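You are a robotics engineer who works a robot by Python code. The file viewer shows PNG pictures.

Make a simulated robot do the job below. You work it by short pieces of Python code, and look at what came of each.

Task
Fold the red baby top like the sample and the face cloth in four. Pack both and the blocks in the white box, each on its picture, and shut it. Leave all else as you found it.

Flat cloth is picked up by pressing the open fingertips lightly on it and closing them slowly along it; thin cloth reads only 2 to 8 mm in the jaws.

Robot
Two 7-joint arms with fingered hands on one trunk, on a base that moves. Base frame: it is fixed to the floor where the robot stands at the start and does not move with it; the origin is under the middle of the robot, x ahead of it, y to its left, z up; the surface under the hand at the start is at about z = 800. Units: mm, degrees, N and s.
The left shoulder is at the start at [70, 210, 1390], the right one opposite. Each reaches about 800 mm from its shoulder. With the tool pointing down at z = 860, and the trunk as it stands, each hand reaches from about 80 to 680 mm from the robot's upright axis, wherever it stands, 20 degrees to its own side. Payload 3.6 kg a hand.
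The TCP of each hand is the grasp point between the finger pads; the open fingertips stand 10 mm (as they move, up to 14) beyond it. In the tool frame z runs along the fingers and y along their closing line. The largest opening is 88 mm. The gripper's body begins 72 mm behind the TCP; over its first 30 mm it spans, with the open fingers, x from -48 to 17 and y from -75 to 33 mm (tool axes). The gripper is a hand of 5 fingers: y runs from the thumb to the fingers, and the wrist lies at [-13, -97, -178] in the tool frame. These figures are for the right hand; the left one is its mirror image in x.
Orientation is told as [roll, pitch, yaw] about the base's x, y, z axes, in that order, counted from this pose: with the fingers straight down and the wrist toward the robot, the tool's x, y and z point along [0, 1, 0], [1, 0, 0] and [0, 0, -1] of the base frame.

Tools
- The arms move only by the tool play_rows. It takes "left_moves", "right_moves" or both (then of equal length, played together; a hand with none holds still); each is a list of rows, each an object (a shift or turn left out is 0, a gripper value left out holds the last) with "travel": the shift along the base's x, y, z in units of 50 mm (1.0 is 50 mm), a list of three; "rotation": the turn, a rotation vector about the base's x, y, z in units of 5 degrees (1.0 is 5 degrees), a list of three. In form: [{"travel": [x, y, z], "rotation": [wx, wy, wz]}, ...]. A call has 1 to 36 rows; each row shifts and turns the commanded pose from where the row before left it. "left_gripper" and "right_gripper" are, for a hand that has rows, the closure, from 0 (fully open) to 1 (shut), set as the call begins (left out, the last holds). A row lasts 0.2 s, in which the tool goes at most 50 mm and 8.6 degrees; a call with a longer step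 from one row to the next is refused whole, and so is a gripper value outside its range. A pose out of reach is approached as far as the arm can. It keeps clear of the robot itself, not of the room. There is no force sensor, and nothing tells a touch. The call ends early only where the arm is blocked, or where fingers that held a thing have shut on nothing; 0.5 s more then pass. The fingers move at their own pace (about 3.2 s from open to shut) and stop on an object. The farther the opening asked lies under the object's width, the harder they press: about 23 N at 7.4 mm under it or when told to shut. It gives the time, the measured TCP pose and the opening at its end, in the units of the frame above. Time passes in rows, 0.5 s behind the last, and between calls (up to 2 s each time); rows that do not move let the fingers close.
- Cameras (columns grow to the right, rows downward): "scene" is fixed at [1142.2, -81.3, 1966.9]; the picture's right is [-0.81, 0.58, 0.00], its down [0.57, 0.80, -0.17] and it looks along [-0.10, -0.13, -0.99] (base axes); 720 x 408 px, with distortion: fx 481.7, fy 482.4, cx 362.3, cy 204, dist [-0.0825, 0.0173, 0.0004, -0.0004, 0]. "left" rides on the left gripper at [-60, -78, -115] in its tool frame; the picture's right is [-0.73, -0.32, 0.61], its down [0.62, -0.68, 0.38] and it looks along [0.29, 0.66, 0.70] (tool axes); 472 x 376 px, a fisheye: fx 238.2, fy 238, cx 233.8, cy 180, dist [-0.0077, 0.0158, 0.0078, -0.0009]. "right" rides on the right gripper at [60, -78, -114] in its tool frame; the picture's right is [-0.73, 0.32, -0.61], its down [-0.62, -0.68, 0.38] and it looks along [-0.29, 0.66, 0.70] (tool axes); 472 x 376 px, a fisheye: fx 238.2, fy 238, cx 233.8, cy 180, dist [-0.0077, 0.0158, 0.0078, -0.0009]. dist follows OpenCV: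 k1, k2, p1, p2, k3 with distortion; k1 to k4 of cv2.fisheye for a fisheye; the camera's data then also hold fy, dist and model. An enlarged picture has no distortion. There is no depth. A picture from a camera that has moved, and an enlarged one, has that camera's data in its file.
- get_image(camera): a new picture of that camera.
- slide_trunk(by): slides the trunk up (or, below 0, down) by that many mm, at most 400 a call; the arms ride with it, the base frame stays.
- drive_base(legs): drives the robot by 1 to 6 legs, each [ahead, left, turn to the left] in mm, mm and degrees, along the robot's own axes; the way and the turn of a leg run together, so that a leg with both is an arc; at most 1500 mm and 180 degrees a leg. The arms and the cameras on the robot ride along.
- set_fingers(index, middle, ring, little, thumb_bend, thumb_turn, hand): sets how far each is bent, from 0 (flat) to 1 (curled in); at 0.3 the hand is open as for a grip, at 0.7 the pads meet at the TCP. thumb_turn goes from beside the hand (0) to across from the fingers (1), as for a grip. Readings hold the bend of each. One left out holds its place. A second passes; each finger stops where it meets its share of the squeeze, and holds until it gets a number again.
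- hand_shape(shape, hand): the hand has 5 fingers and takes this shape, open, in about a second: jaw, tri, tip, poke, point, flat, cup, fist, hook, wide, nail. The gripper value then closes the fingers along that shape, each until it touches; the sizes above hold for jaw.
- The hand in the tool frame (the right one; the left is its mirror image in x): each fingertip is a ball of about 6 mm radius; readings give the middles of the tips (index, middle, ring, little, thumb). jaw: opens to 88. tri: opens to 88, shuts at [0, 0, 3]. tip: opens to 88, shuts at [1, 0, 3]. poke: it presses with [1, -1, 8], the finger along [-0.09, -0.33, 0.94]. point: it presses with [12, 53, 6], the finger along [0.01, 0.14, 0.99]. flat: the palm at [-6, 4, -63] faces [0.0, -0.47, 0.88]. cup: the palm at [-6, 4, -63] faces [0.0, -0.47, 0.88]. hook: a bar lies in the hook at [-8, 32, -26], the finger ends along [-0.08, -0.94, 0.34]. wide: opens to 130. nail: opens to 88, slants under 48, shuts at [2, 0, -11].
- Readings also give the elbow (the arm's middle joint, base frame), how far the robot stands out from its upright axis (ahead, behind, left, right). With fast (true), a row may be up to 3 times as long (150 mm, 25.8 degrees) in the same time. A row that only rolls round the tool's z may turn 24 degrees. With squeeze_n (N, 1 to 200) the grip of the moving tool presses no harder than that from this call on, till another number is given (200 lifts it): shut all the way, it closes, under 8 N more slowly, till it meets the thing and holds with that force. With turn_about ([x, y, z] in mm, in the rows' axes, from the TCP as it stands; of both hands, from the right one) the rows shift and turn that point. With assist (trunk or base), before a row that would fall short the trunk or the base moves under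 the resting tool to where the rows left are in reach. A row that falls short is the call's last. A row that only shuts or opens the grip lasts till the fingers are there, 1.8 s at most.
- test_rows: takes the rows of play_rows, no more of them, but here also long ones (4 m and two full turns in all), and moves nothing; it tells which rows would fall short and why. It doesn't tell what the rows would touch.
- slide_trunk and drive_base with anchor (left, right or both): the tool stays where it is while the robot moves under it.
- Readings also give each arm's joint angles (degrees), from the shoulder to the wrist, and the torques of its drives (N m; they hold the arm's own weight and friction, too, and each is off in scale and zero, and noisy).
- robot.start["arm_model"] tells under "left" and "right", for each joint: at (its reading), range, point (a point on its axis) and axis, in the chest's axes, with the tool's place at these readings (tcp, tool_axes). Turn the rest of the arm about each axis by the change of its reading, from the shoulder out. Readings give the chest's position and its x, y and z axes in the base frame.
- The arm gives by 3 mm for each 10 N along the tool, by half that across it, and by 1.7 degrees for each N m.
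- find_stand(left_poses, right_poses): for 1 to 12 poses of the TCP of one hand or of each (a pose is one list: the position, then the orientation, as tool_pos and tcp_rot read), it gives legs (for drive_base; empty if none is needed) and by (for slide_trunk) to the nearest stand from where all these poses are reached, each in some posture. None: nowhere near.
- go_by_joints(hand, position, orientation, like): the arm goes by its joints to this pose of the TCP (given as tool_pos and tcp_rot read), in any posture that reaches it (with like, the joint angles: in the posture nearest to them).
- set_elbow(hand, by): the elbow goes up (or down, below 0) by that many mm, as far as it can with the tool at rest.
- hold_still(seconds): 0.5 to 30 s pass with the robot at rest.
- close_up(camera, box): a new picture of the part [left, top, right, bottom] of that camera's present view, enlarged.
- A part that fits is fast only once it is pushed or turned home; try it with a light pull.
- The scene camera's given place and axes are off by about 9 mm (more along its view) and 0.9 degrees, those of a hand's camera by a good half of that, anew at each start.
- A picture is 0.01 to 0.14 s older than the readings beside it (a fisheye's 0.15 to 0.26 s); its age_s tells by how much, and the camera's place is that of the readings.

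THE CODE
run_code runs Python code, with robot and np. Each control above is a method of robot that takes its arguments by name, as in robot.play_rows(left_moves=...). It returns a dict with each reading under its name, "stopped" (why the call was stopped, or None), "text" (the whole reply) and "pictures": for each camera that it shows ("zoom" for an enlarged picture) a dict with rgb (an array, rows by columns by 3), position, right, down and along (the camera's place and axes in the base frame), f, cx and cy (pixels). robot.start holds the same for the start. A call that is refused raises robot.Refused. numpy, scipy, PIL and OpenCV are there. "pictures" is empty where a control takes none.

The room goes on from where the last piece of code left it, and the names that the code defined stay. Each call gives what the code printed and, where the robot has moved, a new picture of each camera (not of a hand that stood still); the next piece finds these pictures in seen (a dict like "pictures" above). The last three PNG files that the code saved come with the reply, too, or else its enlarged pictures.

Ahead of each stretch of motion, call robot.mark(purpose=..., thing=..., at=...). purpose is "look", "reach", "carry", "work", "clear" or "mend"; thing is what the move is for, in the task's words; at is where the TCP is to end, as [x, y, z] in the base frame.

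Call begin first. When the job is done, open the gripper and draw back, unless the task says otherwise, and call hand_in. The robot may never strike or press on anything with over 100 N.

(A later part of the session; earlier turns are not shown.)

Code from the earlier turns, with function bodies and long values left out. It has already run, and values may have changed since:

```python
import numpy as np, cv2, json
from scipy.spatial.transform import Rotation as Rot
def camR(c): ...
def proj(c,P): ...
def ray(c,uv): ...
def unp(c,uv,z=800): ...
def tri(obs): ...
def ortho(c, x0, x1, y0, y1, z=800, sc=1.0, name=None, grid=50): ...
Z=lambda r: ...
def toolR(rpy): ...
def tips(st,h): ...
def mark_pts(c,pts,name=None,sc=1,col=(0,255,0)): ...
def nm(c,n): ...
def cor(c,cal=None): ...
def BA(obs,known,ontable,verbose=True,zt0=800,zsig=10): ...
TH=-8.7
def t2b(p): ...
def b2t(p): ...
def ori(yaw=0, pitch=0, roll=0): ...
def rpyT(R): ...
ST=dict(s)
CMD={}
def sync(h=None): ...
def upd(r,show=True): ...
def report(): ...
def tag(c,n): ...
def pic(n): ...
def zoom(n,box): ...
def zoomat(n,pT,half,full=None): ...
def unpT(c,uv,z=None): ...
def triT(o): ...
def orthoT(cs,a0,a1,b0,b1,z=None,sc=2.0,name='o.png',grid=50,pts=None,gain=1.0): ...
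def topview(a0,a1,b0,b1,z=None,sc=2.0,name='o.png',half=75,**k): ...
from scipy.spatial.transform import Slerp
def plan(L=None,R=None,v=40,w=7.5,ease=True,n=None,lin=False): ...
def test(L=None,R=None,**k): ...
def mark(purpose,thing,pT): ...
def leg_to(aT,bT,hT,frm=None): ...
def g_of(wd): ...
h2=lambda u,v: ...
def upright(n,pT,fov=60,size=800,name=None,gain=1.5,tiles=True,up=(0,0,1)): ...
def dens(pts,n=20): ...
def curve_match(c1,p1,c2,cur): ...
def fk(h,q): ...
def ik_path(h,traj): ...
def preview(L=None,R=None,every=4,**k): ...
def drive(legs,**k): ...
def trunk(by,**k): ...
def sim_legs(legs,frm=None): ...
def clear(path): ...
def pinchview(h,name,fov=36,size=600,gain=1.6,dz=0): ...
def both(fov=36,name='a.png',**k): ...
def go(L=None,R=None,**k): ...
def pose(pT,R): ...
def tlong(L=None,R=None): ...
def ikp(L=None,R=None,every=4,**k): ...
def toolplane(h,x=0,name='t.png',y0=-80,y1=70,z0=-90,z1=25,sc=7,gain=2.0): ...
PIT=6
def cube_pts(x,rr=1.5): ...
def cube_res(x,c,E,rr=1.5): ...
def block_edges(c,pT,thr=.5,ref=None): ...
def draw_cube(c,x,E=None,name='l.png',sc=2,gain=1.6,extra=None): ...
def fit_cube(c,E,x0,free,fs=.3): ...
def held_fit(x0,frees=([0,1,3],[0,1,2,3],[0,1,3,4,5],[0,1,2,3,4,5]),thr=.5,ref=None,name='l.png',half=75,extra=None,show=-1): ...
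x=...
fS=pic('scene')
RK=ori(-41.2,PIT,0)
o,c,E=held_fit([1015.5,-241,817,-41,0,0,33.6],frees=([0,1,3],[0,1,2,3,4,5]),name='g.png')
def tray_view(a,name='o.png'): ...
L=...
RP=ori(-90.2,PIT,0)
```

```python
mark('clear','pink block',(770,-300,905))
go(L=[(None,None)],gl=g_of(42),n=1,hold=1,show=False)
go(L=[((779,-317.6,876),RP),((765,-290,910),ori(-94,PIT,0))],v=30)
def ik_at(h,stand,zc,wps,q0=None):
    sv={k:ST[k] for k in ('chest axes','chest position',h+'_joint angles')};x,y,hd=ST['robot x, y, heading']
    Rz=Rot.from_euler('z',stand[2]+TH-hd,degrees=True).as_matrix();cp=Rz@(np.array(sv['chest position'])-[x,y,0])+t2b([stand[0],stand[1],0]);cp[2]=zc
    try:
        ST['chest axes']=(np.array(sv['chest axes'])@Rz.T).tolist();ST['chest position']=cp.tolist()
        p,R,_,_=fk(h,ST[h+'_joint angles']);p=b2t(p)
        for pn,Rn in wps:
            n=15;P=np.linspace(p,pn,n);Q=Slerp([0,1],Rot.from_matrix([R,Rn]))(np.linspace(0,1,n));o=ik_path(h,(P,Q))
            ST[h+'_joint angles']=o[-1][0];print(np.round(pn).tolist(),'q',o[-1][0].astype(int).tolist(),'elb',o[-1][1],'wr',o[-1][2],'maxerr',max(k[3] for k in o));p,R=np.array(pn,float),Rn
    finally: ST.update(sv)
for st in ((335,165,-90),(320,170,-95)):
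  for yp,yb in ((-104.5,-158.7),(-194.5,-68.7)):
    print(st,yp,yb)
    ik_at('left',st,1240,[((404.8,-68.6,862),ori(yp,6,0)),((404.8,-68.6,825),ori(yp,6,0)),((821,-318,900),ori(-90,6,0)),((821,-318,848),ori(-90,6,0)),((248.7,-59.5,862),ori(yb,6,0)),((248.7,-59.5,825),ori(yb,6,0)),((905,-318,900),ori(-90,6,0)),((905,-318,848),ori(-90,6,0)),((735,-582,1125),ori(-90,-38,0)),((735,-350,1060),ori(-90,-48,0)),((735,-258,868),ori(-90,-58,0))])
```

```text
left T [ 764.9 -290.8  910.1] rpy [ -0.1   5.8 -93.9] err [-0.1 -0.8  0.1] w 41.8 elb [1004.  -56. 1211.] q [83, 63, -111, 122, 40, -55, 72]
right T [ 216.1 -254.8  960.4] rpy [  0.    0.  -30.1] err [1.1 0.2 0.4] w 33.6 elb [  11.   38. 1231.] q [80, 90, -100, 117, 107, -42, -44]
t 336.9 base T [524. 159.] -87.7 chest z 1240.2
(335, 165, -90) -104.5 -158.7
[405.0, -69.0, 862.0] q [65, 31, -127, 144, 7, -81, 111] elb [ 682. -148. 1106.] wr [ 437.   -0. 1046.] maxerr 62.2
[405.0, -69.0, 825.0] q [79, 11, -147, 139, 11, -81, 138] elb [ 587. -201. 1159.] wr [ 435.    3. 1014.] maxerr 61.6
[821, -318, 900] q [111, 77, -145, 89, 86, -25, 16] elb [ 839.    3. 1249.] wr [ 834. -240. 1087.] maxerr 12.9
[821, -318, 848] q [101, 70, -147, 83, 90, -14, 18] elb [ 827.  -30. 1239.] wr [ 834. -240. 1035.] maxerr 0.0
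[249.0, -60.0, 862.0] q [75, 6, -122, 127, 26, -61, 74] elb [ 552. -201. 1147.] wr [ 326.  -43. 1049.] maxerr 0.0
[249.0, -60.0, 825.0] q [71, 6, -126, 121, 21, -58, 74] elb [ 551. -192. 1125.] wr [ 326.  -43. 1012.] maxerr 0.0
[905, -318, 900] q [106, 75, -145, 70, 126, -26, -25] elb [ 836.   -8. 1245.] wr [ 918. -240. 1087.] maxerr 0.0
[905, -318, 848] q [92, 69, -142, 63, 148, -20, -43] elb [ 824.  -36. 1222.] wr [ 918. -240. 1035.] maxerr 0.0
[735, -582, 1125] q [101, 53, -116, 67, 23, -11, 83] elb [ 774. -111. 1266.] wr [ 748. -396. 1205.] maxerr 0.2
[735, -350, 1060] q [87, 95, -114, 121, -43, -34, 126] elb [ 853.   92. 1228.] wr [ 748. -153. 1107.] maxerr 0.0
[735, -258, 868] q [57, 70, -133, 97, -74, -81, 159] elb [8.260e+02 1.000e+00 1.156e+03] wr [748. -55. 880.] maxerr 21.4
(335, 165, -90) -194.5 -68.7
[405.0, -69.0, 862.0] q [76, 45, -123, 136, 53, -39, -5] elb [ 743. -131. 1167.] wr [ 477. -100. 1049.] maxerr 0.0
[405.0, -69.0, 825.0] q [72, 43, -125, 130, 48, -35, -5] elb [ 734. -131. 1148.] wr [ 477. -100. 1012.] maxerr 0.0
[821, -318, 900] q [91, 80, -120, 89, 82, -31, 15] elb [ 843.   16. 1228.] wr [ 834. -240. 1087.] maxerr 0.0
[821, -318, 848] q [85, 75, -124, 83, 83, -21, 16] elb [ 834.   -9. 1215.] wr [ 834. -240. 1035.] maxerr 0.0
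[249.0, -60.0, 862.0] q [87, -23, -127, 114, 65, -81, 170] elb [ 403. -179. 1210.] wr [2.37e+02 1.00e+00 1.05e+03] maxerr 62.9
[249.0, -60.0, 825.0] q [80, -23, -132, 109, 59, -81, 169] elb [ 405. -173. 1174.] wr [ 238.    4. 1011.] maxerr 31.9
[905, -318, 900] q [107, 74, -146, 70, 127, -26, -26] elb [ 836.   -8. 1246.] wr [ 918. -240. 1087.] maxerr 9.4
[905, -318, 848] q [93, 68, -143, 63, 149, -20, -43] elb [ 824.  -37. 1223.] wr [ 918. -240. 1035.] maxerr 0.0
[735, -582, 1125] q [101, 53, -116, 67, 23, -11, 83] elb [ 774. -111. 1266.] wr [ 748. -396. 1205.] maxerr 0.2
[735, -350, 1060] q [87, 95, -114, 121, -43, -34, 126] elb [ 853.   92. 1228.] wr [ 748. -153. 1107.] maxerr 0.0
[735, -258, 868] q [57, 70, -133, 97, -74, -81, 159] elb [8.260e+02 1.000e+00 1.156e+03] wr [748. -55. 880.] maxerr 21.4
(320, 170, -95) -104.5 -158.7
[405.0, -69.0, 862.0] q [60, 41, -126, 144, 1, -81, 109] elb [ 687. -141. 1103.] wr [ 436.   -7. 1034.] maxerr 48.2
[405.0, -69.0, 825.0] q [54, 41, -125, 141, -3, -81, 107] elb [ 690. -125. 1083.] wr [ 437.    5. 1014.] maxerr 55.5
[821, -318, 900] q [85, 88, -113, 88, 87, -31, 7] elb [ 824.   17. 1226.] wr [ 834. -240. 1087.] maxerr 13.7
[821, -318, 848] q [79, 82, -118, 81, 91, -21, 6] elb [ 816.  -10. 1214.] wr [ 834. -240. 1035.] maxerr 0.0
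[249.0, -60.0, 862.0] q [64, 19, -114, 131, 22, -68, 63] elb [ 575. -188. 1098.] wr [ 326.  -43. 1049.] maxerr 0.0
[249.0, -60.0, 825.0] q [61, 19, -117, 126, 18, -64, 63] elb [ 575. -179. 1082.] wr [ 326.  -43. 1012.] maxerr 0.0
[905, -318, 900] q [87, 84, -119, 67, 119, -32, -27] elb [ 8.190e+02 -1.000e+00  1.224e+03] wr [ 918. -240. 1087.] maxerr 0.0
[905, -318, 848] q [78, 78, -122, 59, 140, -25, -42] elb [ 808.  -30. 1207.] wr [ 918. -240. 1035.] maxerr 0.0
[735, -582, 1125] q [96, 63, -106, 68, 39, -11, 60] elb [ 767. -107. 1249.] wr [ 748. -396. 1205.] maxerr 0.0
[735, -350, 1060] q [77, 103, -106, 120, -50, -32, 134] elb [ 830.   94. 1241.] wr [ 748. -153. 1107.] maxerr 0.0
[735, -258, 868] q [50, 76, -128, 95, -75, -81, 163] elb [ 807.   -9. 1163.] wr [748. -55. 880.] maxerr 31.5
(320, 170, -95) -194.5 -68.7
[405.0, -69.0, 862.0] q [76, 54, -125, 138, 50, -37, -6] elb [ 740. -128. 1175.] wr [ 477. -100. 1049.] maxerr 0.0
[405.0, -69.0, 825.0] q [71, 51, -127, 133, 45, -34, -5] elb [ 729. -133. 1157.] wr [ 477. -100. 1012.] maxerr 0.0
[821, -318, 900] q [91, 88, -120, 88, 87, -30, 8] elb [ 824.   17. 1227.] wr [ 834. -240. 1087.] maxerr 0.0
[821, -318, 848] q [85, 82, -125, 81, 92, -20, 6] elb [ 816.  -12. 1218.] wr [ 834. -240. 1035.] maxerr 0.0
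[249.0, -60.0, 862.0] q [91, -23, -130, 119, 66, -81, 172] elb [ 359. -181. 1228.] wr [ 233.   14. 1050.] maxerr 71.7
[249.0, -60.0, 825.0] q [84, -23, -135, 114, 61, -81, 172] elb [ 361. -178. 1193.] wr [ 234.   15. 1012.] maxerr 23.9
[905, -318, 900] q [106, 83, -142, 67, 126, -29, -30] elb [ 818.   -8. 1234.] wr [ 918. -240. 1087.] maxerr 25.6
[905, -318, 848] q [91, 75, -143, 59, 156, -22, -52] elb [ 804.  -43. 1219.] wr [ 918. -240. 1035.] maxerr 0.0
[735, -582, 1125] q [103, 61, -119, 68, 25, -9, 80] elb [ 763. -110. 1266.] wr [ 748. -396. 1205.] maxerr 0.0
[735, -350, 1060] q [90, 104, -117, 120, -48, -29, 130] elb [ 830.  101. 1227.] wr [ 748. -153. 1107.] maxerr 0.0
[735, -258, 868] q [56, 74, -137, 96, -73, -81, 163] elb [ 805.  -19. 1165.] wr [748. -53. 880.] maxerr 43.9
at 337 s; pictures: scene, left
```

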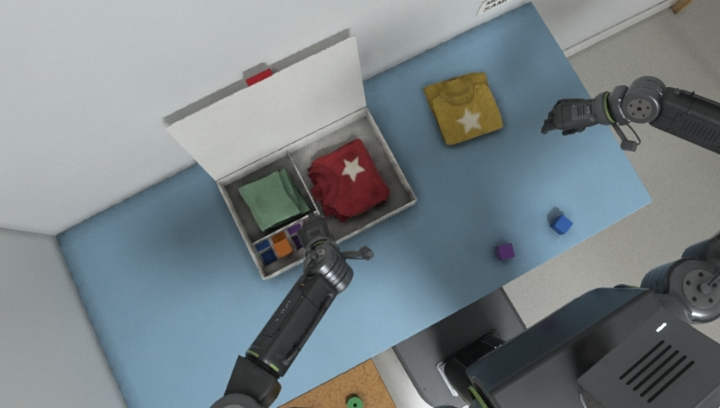

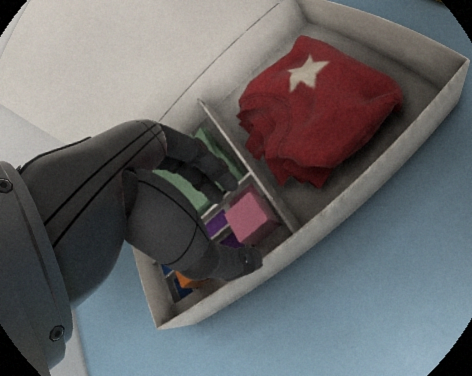

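```python
lg,_=leg_to(335,168,-90);print(np.round(lg,1),sim_legs([lg])[[9,19,29,39]].round(1))
mark('reach','purple block',(404.8,-68.6,825))
drive([lg])
RU=ori(-194.5,PIT,0)
p=b2t(CMD['left'][0])
L=[((480,-185,905),ori(-145,PIT,0)),((412,-85,882),ori(-188,PIT,0)),((405,-68.8,862),RU)]
r=tlong(L);ikp(L,v=40)
if 'every row' in r['text'] and not ST.get('stopped'):
    go(L,v=40,w=8)
    c=cor(zoomat('left',(405,-68.6,820),62));E=block_edges(c,(405,-68.6,833))
    for free in ([0,1,3,6],[0,1,2,3]):
        x,e,fr=fit_cube(c,E,[404.8,-68.6,817,-14.5,0,0,33.6],free);print(x.round(2).tolist(),round(e,2),round(fr,2))
    draw_cube(c,x,E)
```

```text
[ -12.9 -188.4   -2.3] [[476.4 160.5 -88.3]
 [429.2 162.5 -88.9]
 [382.1 165.  -89.4]
 [335.  168.  -90. ]]
left T [ 553.2 -290.5  911. ] rpy [  0.    5.8 -96.3] err [0. 0. 0.] w 41.8 elb [ 803.  -66. 1211.] q [84, 63, -111, 122, 40, -55, 72]
right T [   6.2 -231.4  960.1] rpy [  0.   -0.1 -32.5] err [0. 0. 0.] w 33.6 elb [-185.   70. 1231.] q [80, 90, -100, 117, 107, -42, -44]
t 339.0 base T [333. 167.] -90.2 chest z 1240.2
every row is in reach
left fingertips at the last pose, as now bent (base frame): [[798.0, 96.0, 854.0], [792.0, 84.0, 854.0], [812.0, 60.0, 908.0], [809.0, 51.0, 914.0], [846.0, 69.0, 861.0]]
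left 4 q [  83.   65. -114.  129.   42.  -47.   52.] elb [ 807.  -55. 1211.] wr [ 568. -178. 1096.] 0.0
left 8 q [  82.   63. -117.  134.   48.  -41.   27.] elb [ 802.  -62. 1207.] wr [ 547. -147. 1091.] 0.0
left 12 q [  80.   54. -119.  137.   54.  -39.    5.] elb [ 775.  -98. 1193.] wr [ 506. -120. 1079.] 0.0
left 15 q [  76.   46. -122.  135.   54.  -39.   -7.] elb [ 743. -124. 1169.] wr [ 477. -100. 1049.] 0.0
left T [405.6 -68.5 861.6] rpy [  0.    6.  165.5] err [ 0.6  0.3 -0.4] w 41.8 elb [ 734. -139. 1185.] q [81, 43, -129, 136, 51, -35, -1]
right T [   7.  -231.5  960.5] rpy [  0.   -0.1 -32.5] err [ 0.8 -0.1  0.4] w 33.6 elb [-185.   70. 1231.] q [80, 90, -100, 117, 107, -42, -44]
t 342.4 base T [333. 167.] -90.2 chest z 1240.2
[405.0, -67.86, 817.0, -14.96, 0.0, 0.0, 33.26] 0.09 0.85
[404.18, -68.26, 815.31, -14.97, 0.0, 0.0, 33.6] 0.09 0.85
at 342 s; pictures: scene, right, left, l.png
```

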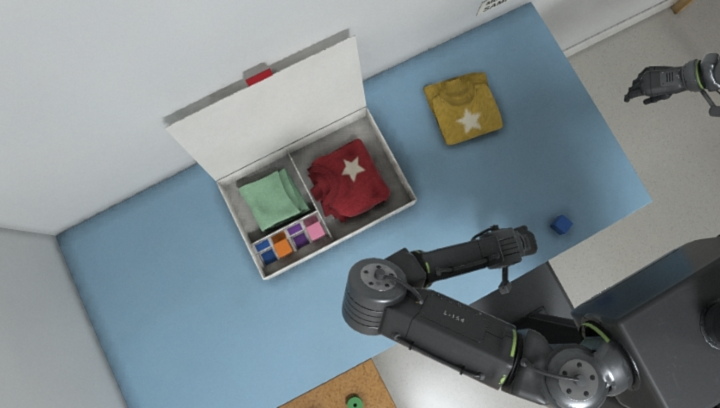

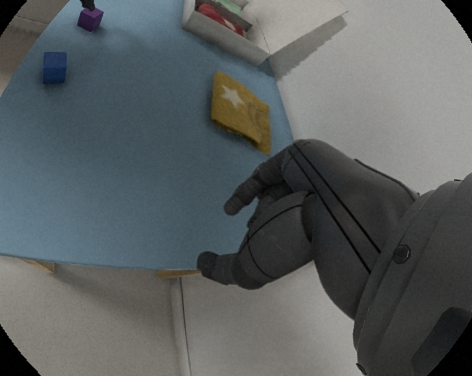

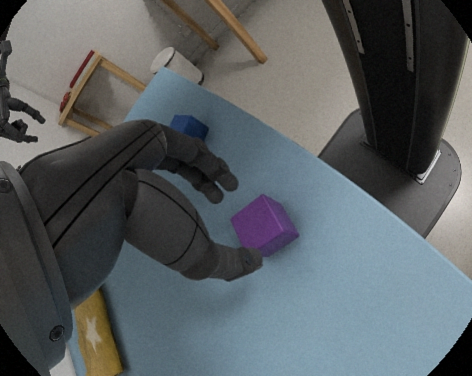

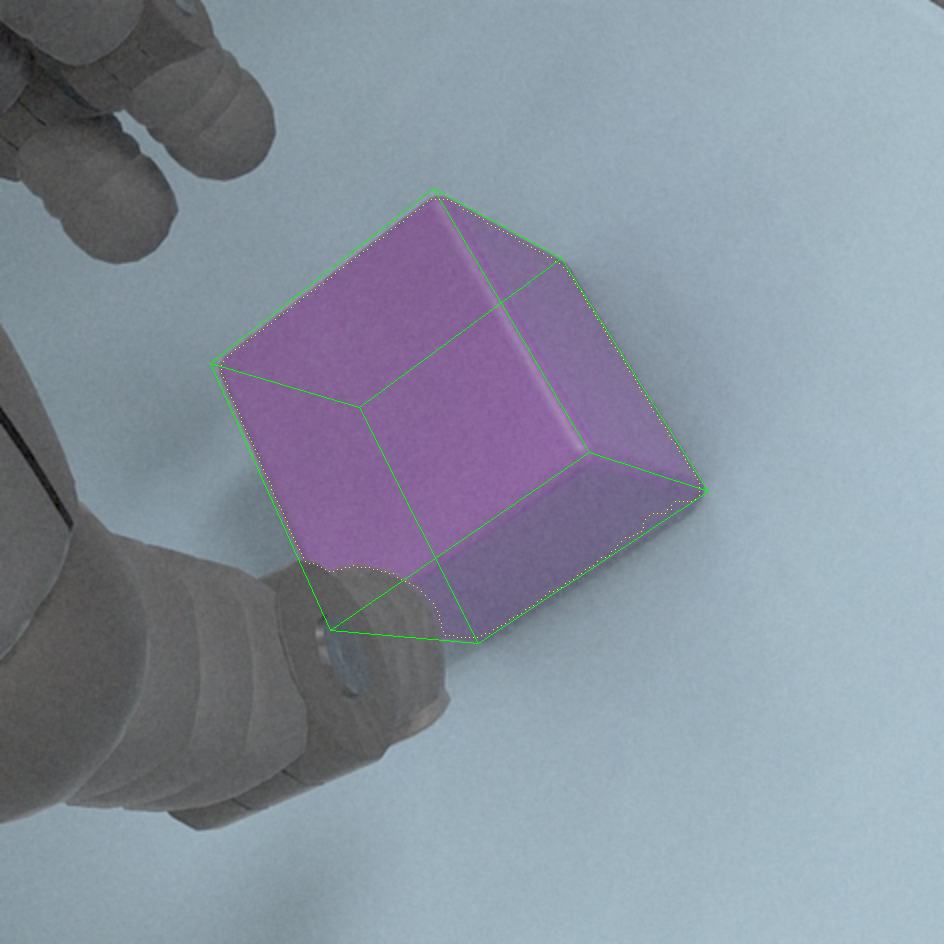

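```python
RU=ori(-195,PIT,0)
go(L=[((404.7,-68.1,845),RU),((404.7,-68.1,825),RU)],v=18,show=False)
mark('work','purple block',(404.7,-68.1,825))
go(L=[(None,None)],gl=g_of(22),n=1,hold=1)
zg=b2t(ST['left_tool_pos'])[2]
if 24<ST['left_gripper_width']<34:
    RP=ori(-90.3,PIT,0)
    mark('carry','purple block',(821.3,-317.8,848))
    L=[((412,-73,862),ori(-193,PIT,0)),((600,-180,905),ori(-145,PIT,0)),((790,-298,908),ori(-96,PIT,0)),((821,-317.8,892),RP),((821,-317.8,860),RP)]
    r=tlong(L)
    if 'every row' in r['text']:
        go(L,v=38,w=8);tray_view(821);print('grip z',zg)
```

```text
left T [405.2 -68.1 825.3] rpy [-1.00e-01  6.00e+00  1.65e+02] err [0.5 0.  0.3] w 25.6 elb [ 726. -139. 1161.] q [76, 41, -129, 130, 47, -32, -2]
right T [   6.9 -231.6  960.3] rpy [  0.   -0.1 -32.5] err [ 0.7 -0.2  0.2] w 33.6 elb [-185.   70. 1231.] q [80, 90, -100, 117, 107, -42, -44]
t 345.3 base T [333. 167.] -90.2 chest z 1240.2
every row is in reach
left fingertips at the last pose, as now bent (base frame): [[1183.0, -248.0, 854.0], [1197.0, -251.0, 854.0], [1213.0, -232.0, 912.0], [1223.0, -233.0, 917.0], [1197.0, -208.0, 859.0]]
left T [ 821.3 -317.9  859.8] rpy [  0.    6.  -90.3] err [ 0.3 -0.1 -0.2] w 27.0 elb [8.340e+02 1.000e+00 1.216e+03] q [83, 77, -119, 84, 84, -24, 14]
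right T [   7.9 -231.6  960.7] rpy [  0.    0.  -32.5] err [ 1.7 -0.1  0.6] w 33.6 elb [-185.   70. 1231.] q [80, 90, -100, 117, 107, -42, -44]
t 350.3 base T [333. 167.] -90.2 chest z 1240.7
cam [ 763.  -251.4  979.1]
grip z 825.3
at 350 s; pictures: scene, left, o.png
```

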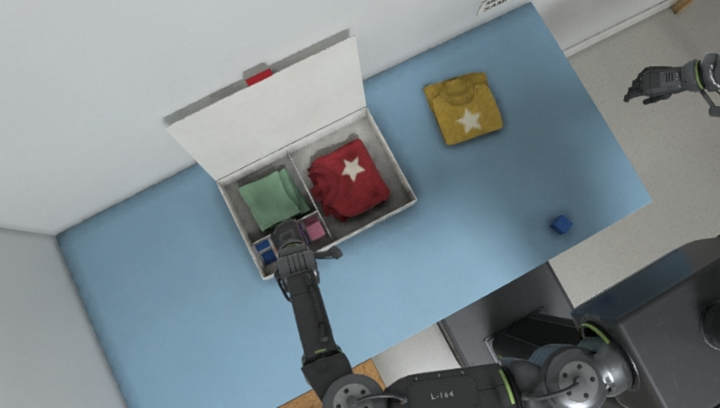

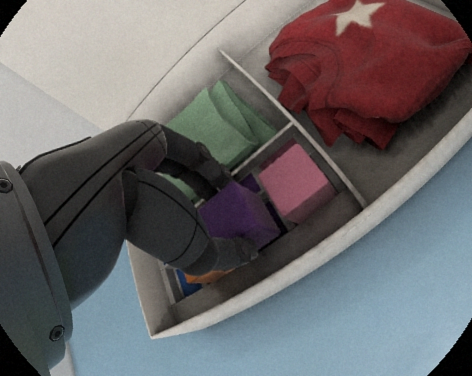

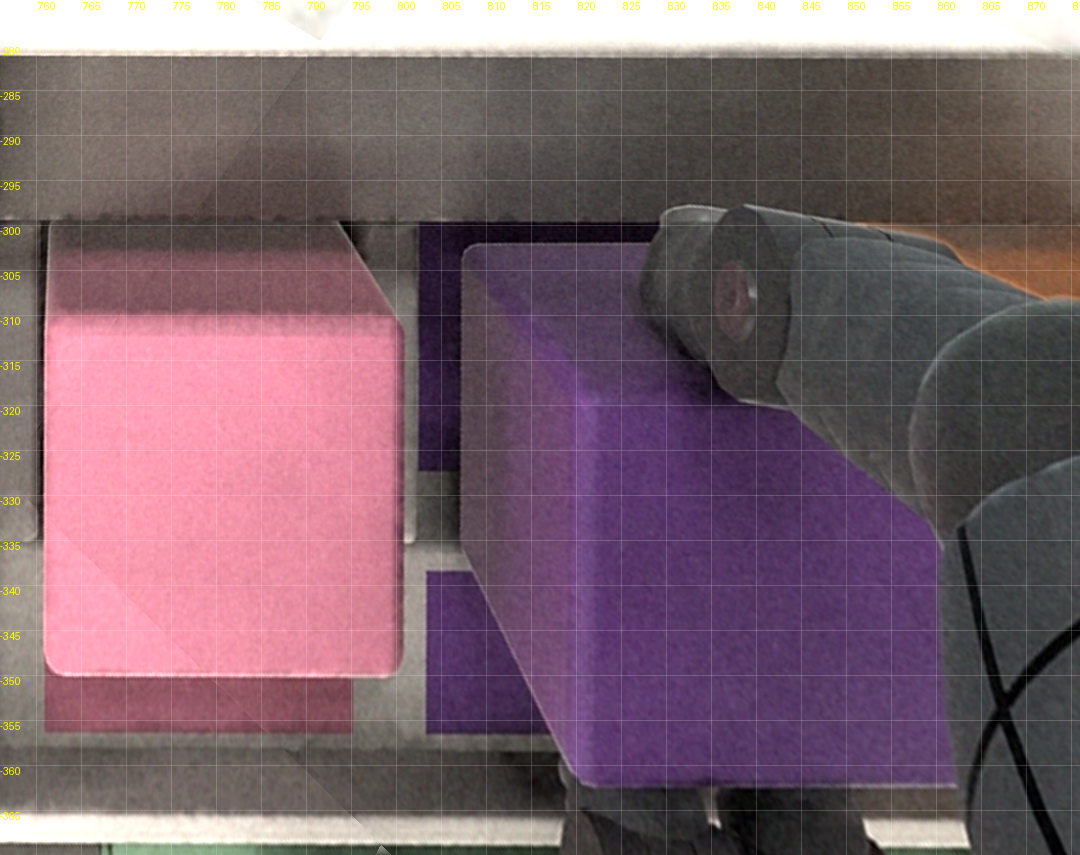

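```python
go(L=[((819.3,-318.4,858),RP),((819.3,-318.4,848.5),RP)],v=4,ease=False)
tray_view(821)
```

```text
left T [ 819.9 -318.   848.1] rpy [  0.    6.  -90.3] err [ 0.6  0.4 -0.4] w 26.8 elb [ 832.   -4. 1212.] q [81, 75, -119, 83, 84, -22, 14]
right T [   7.9 -231.7  960.7] rpy [  0.    0.  -32.5] err [ 1.8 -0.2  0.6] w 33.6 elb [-185.   70. 1231.] q [80, 90, -100, 117, 107, -42, -44]
t 351.5 base T [333. 167.] -90.2 chest z 1240.7
cam [ 761.7 -251.5  967.4]
at 352 s; pictures: scene, left, o.png
```

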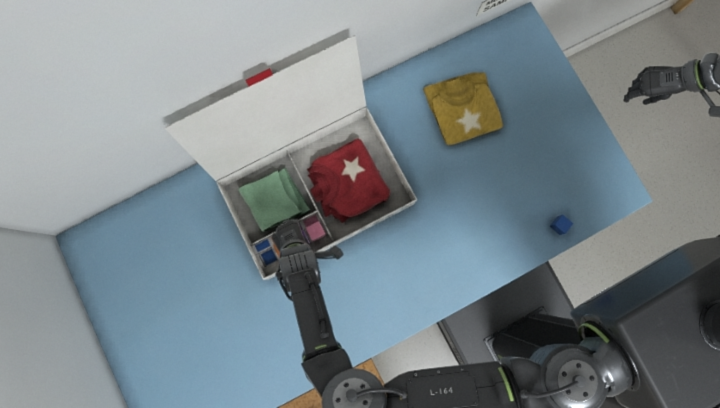

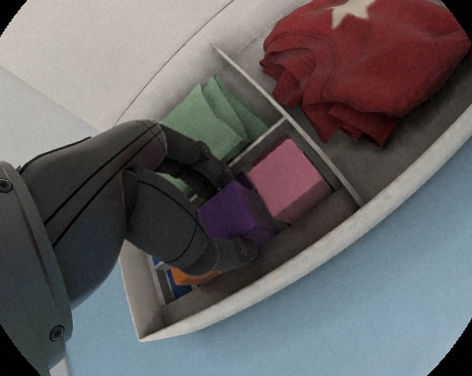

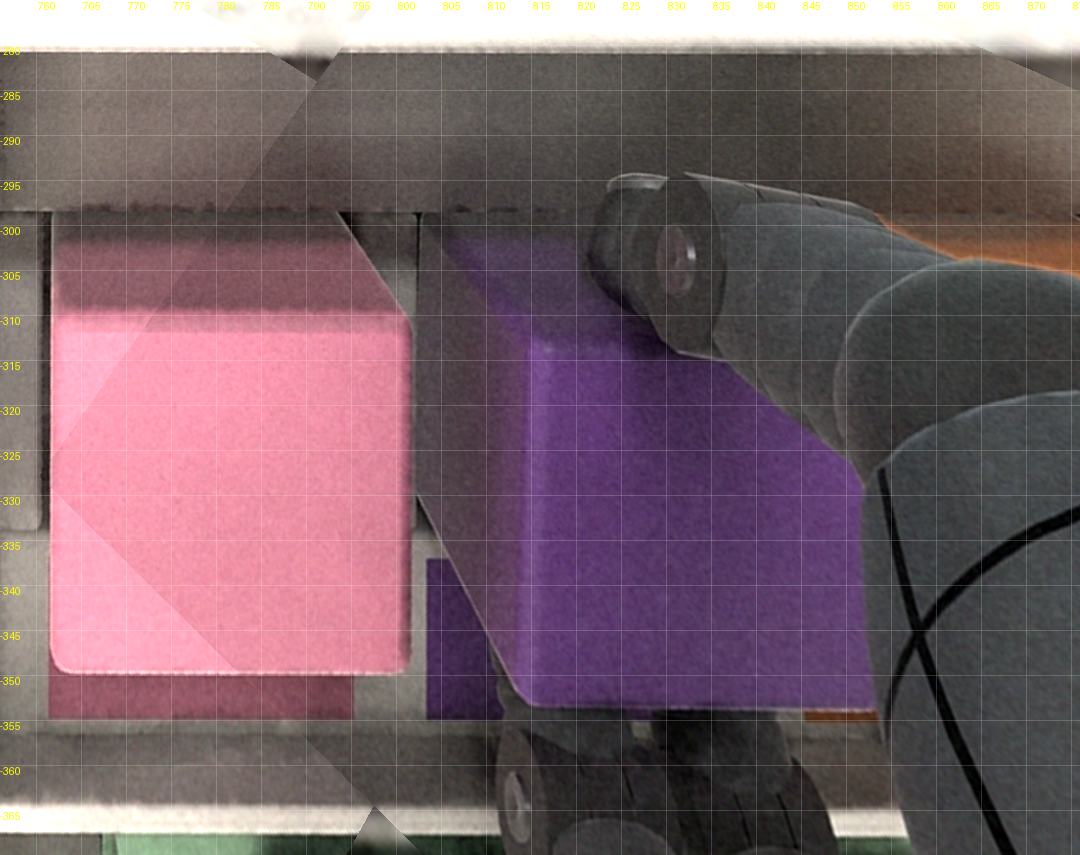

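```python
mark('clear','purple block',(820,-318,880))
go(L=[(None,None)],gl=g_of(40),n=1,hold=1,show=False)
RB=ori(-158.7,PIT,0)
L=[((819.5,-318.4,876),RP),((785,-300,908),ori(-95,PIT,0)),((520,-205,905),ori(-135,PIT,0)),((275,-85,884),ori(-158,PIT,0)),((248.7,-59.5,862),RB)]
r=tlong(L)
if 'every row' in r['text']:
    mark('reach','blue block',(248.7,-59.5,825))
    go(L,v=44,w=8)
    c=cor(zoomat('left',(248.7,-59.5,820),62));E=block_edges(c,(248.7,-59.5,833))
    for free in ([0,1,3,6],[0,1,2,3]):
        x,e,fr=fit_cube(c,E,[248.7,-59.5,817,21.3,0,0,33.6],free);print(x.round(2).tolist(),round(e,2),round(fr,2))
    draw_cube(c,x,E)
    fS=pic('scene');orthoT([fS]+[zoomat('scene',(a,-320,825),45,fS) for a in (785,845,905)],745,945,-370,-265,831,6,'o.png',grid=10,gain=1.5)
```

```text
every row is in reach
left fingertips at the last pose, as now bent (base frame): [[641.0, 114.0, 855.0], [644.0, 100.0, 855.0], [671.0, 92.0, 911.0], [674.0, 82.0, 917.0], [693.0, 119.0, 862.0]]
left T [248.9 -59.5 861.6] rpy [-1.000e-01  5.800e+00 -1.585e+02] err [ 0.2 -0.  -0.4] w 39.2 elb [ 585. -173. 1095.] q [64, 13, -113, 127, 25, -67, 60]
right T [   7.  -231.6  960.4] rpy [  0.   -0.1 -32.5] err [ 0.8 -0.2  0.3] w 33.6 elb [-185.   70. 1230.] q [80, 90, -100, 117, 107, -42, -44]
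t 356.9 base T [333. 167.] -90.2 chest z 1239.9
[249.56, -59.04, 817.0, 21.27, 0.0, 0.0, 33.37] 0.1 0.85
[249.28, -59.59, 815.84, 21.27, 0.0, 0.0, 33.6] 0.1 0.85
at 357 s; pictures: scene, left, l.png, o.png
```

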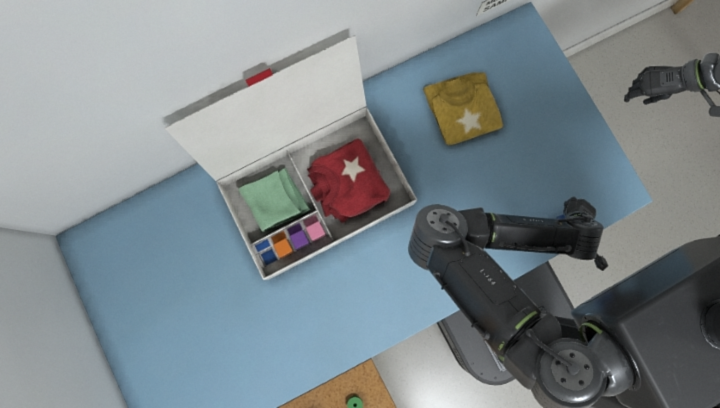

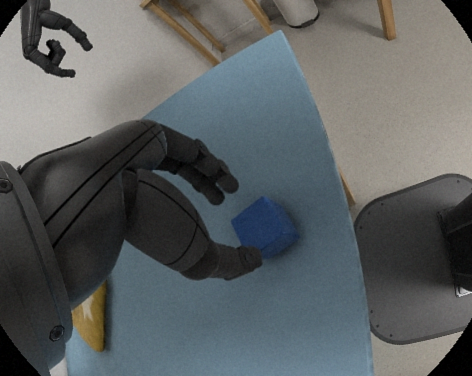

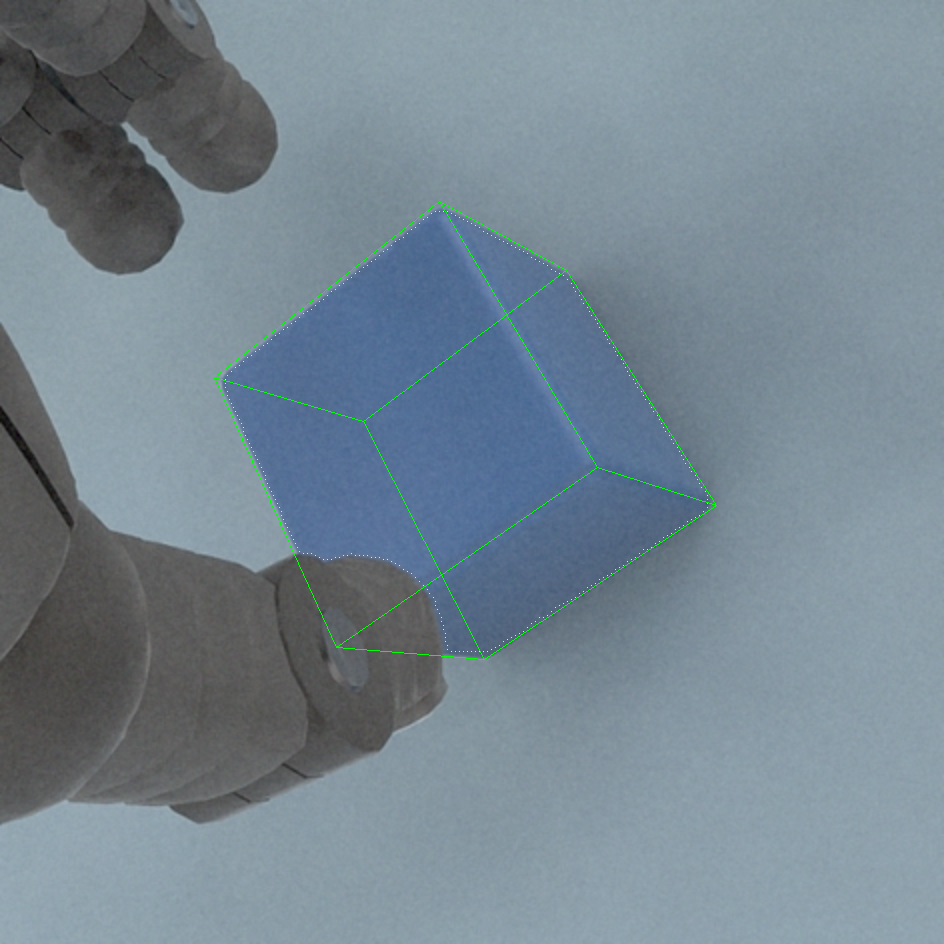

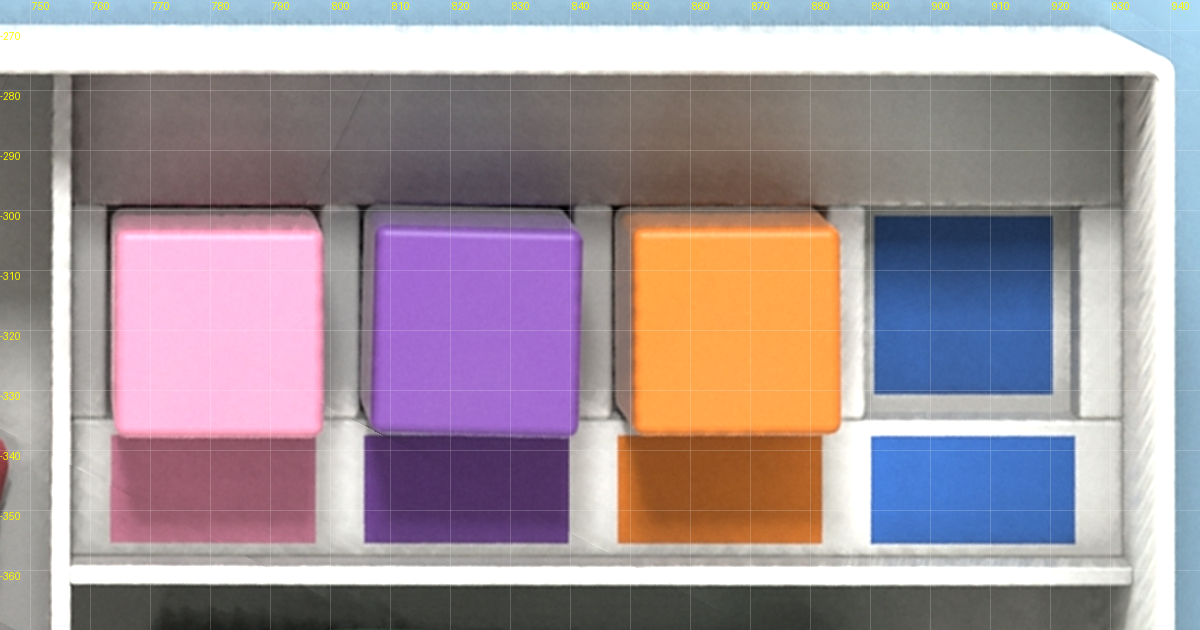

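```python
RB=ori(-158.8,PIT,0)
go(L=[((249.3,-59.2,845),RB),((249.3,-59.2,825),RB)],v=18,show=False)
mark('work','blue block',(249.3,-59.2,825))
go(L=[(None,None)],gl=g_of(22),n=1,hold=1)
zg=b2t(ST['left_tool_pos'])[2]
if 24<ST['left_gripper_width']<34:
    RP=ori(-90.2,PIT,0)
    mark('carry','blue block',(904.3,-318.2,848))
    L=[((262,-72,862),ori(-158,PIT,0)),((540,-200,908),ori(-130,PIT,0)),((860,-302,910),ori(-94,PIT,0)),((904.3,-318.2,892),RP),((904.3,-318.2,860),RP)]
    r=tlong(L)
    if 'every row' in r['text']:
        go(L,v=42,w=8);tray_view(905);print('grip z',zg)
```

```text
left T [250.1 -59.2 824.6] rpy [  -0.2    5.9 -159. ] err [ 0.8 -0.  -0.4] w 25.6 elb [ 589. -161. 1076.] q [60, 14, -116, 122, 21, -62, 59]
right T [   6.7 -231.6  960.3] rpy [  0.   -0.1 -32.5] err [ 0.5 -0.2  0.2] w 33.6 elb [-185.   70. 1230.] q [80, 90, -100, 117, 107, -42, -44]
t 360.6 base T [333. 167.] -90.2 chest z 1239.9
every row is in reach
left fingertips at the last pose, as now bent (base frame): [[1266.0, -261.0, 854.0], [1281.0, -263.0, 854.0], [1296.0, -245.0, 912.0], [1306.0, -247.0, 917.0], [1279.0, -221.0, 859.0]]
left T [ 905.1 -318.8  859.4] rpy [ -0.1   5.9 -90.3] err [ 0.8 -0.6 -0.6] w 27.2 elb [ 831.   -8. 1205.] q [77, 74, -114, 64, 122, -26, -28]
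right T [   8.1 -231.5  960.7] rpy [  0.    0.  -32.5] err [ 1.9 -0.1  0.6] w 33.6 elb [-185.   70. 1231.] q [80, 90, -100, 117, 107, -42, -44]
t 366.0 base T [333. 167.] -90.2 chest z 1240.8
cam [ 847.2 -252.1  978.8]
grip z 824.6
at 366 s; pictures: scene, left, o.png
```

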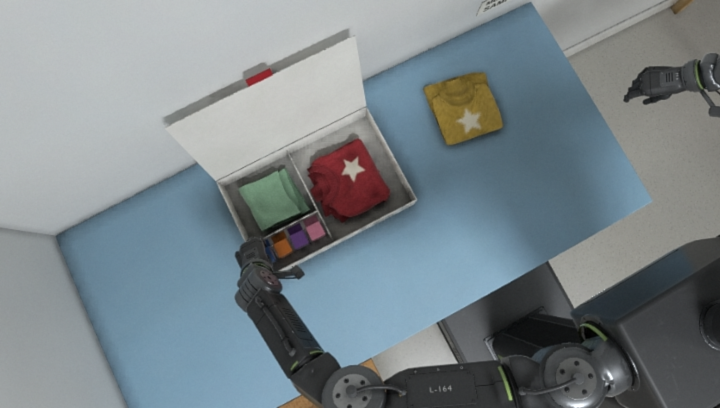

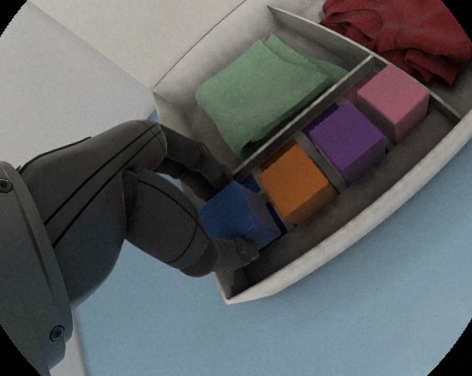

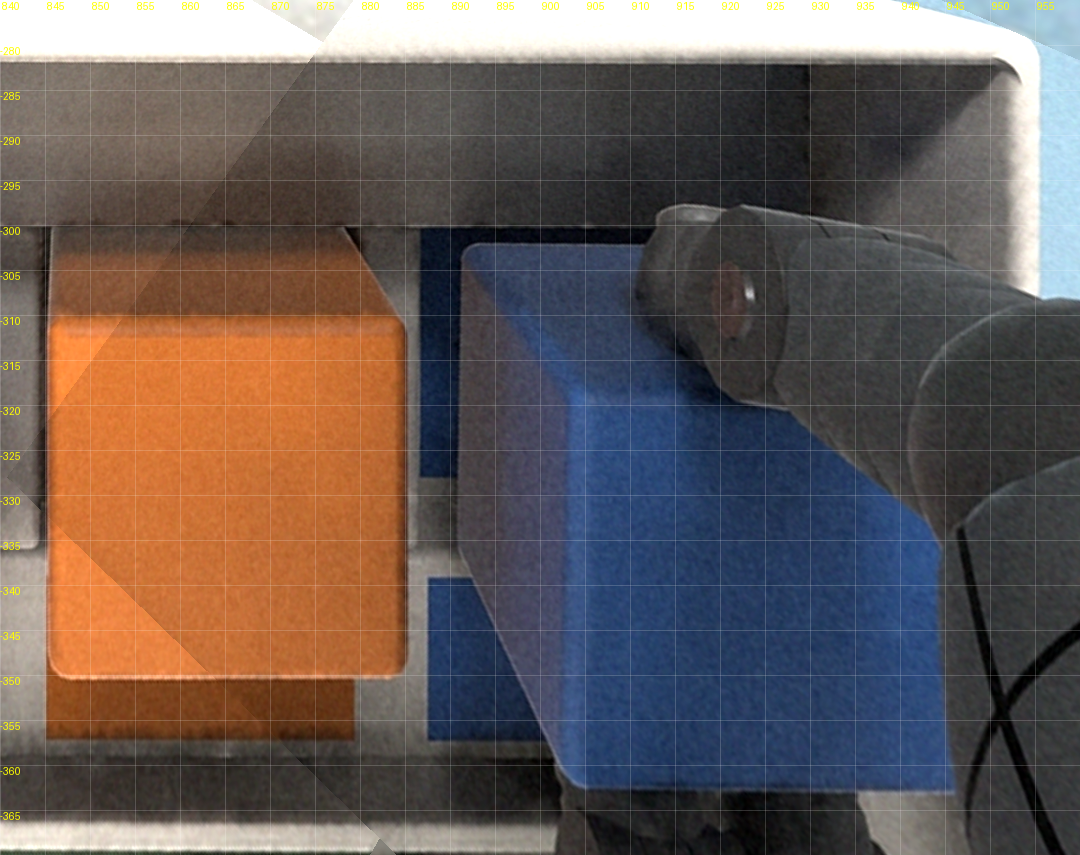

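```python
go(L=[((903.0,-319.2,858),RP),((903.0,-319.2,848.5),RP)],v=4,ease=False)
tray_view(905)
upright('scene',(735,-575,1100),fov=14,size=900,name='s.png',gain=1.2,up=(0,-1,0));
```

```text
left T [ 903.6 -319.2  847.8] rpy [ -0.1   5.9 -90.3] err [ 0.6  0.  -0.7] w 27.2 elb [ 827.  -13. 1199.] q [74, 73, -114, 62, 124, -25, -30]
right T [   8.1 -231.5  960.7] rpy [  0.    0.  -32.5] err [ 1.9 -0.1  0.6] w 33.6 elb [-185.   70. 1231.] q [80, 90, -100, 117, 107, -42, -44]
t 367.9 base T [333. 167.] -90.2 chest z 1240.8
cam [ 845.6 -252.5  967.2]
at 368 s; pictures: scene, left, o.png, s.png
```

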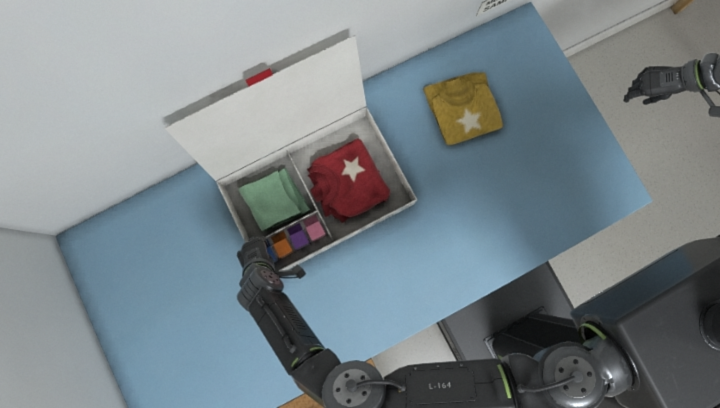

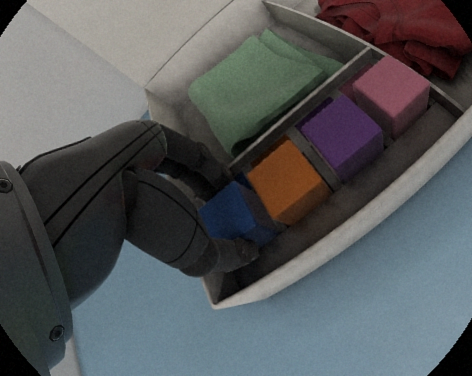

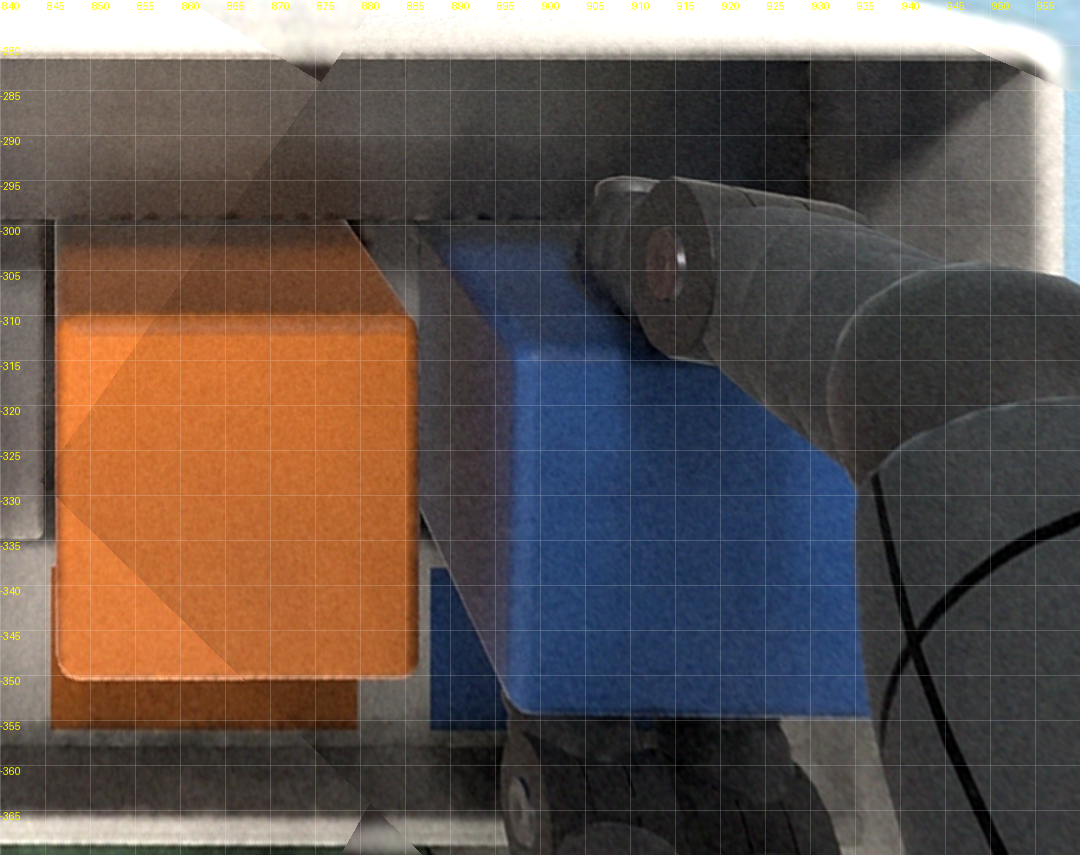

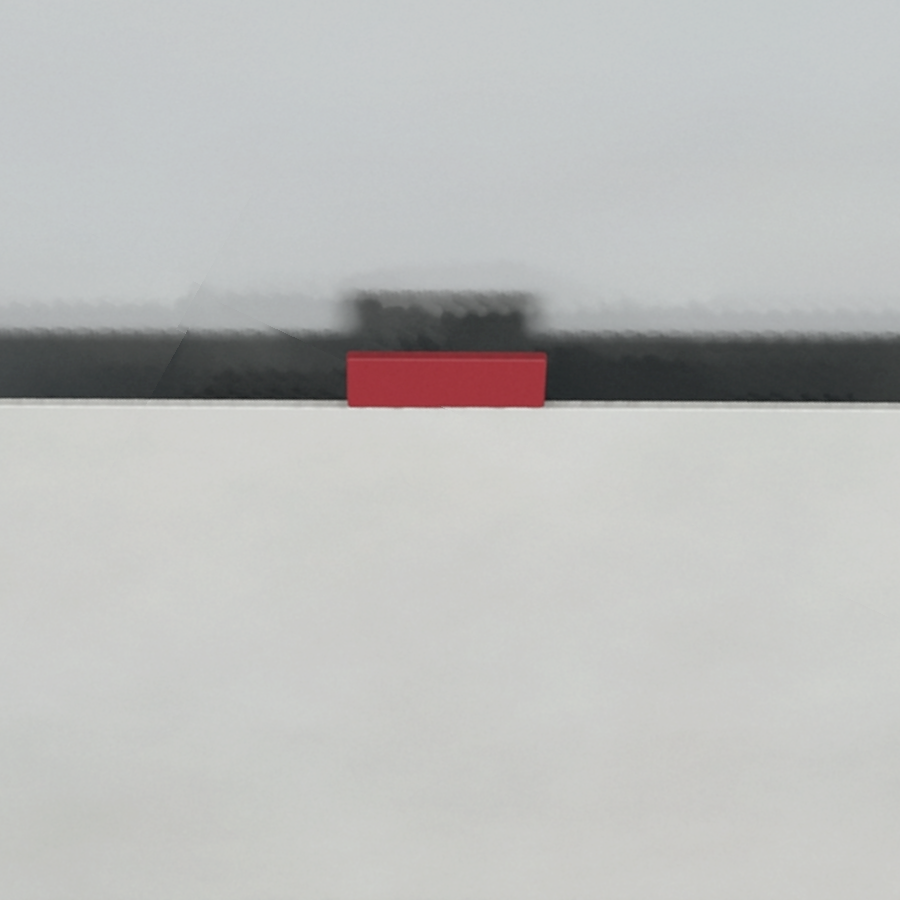

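```python
mark('clear','blue block',(903,-319,880))
go(L=[(None,None)],gl=g_of(40),n=1,hold=1,show=False)
RH=ori(-90,-28,0)
L=[((903,-319.2,878),RP),((885,-335,935),ori(-90,0,0)),((775,-470,1105),ori(-90,-22,0)),((735,-550,1150),RH)]
r=tlong(L);ikp(L,v=42)
if 'every row' in r['text']:
    mark('reach','lid of the white box',(735,-578,1118))
    go(L,v=42)
    vL=upright('left',(735,-583,1120),fov=70,size=1000,name='l.png',gain=1.3)
    topview(520,960,-560,-250,z=830,sc=2.4)
```

```text
every row is in reach
left fingertips at the last pose, as now bent (base frame): [[1063.0, -469.0, 1159.0], [1078.0, -471.0, 1159.0], [1099.0, -421.0, 1189.0], [1109.0, -420.0, 1193.0], [1077.0, -424.0, 1134.0]]
left 4 q [  89.   84. -108.   82.   94.  -31.   -2.] elb [ 844.   33. 1232.] wr [ 880. -243. 1143.] 0.0
left 8 q [  96.   76. -102.   88.   73.  -31.   22.] elb [ 833.   -6. 1247.] wr [ 805. -296. 1221.] 0.0
left 12 q [ 98.  58. -99.  71.  68. -27.  30.] elb [ 786.  -91. 1263.] wr [ 748. -381. 1261.] 0.0
left T [ 735.9 -549.4 1149.5] rpy [  0.  -27.8 -90.2] err [ 0.9  0.6 -0.5] w 39.6 elb [ 787.  -88. 1275.] q [103, 58, -107, 72, 70, -25, 32]
right T [   7.6 -231.5  960.7] rpy [  0.    0.  -32.5] err [ 1.4 -0.1  0.6] w 33.6 elb [-185.   71. 1230.] q [80, 90, -100, 117, 107, -42, -44]
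t 372.5 base T [333. 167.] -90.1 chest z 1239.7
at 372 s; pictures: scene, left, l.png, o.png
```

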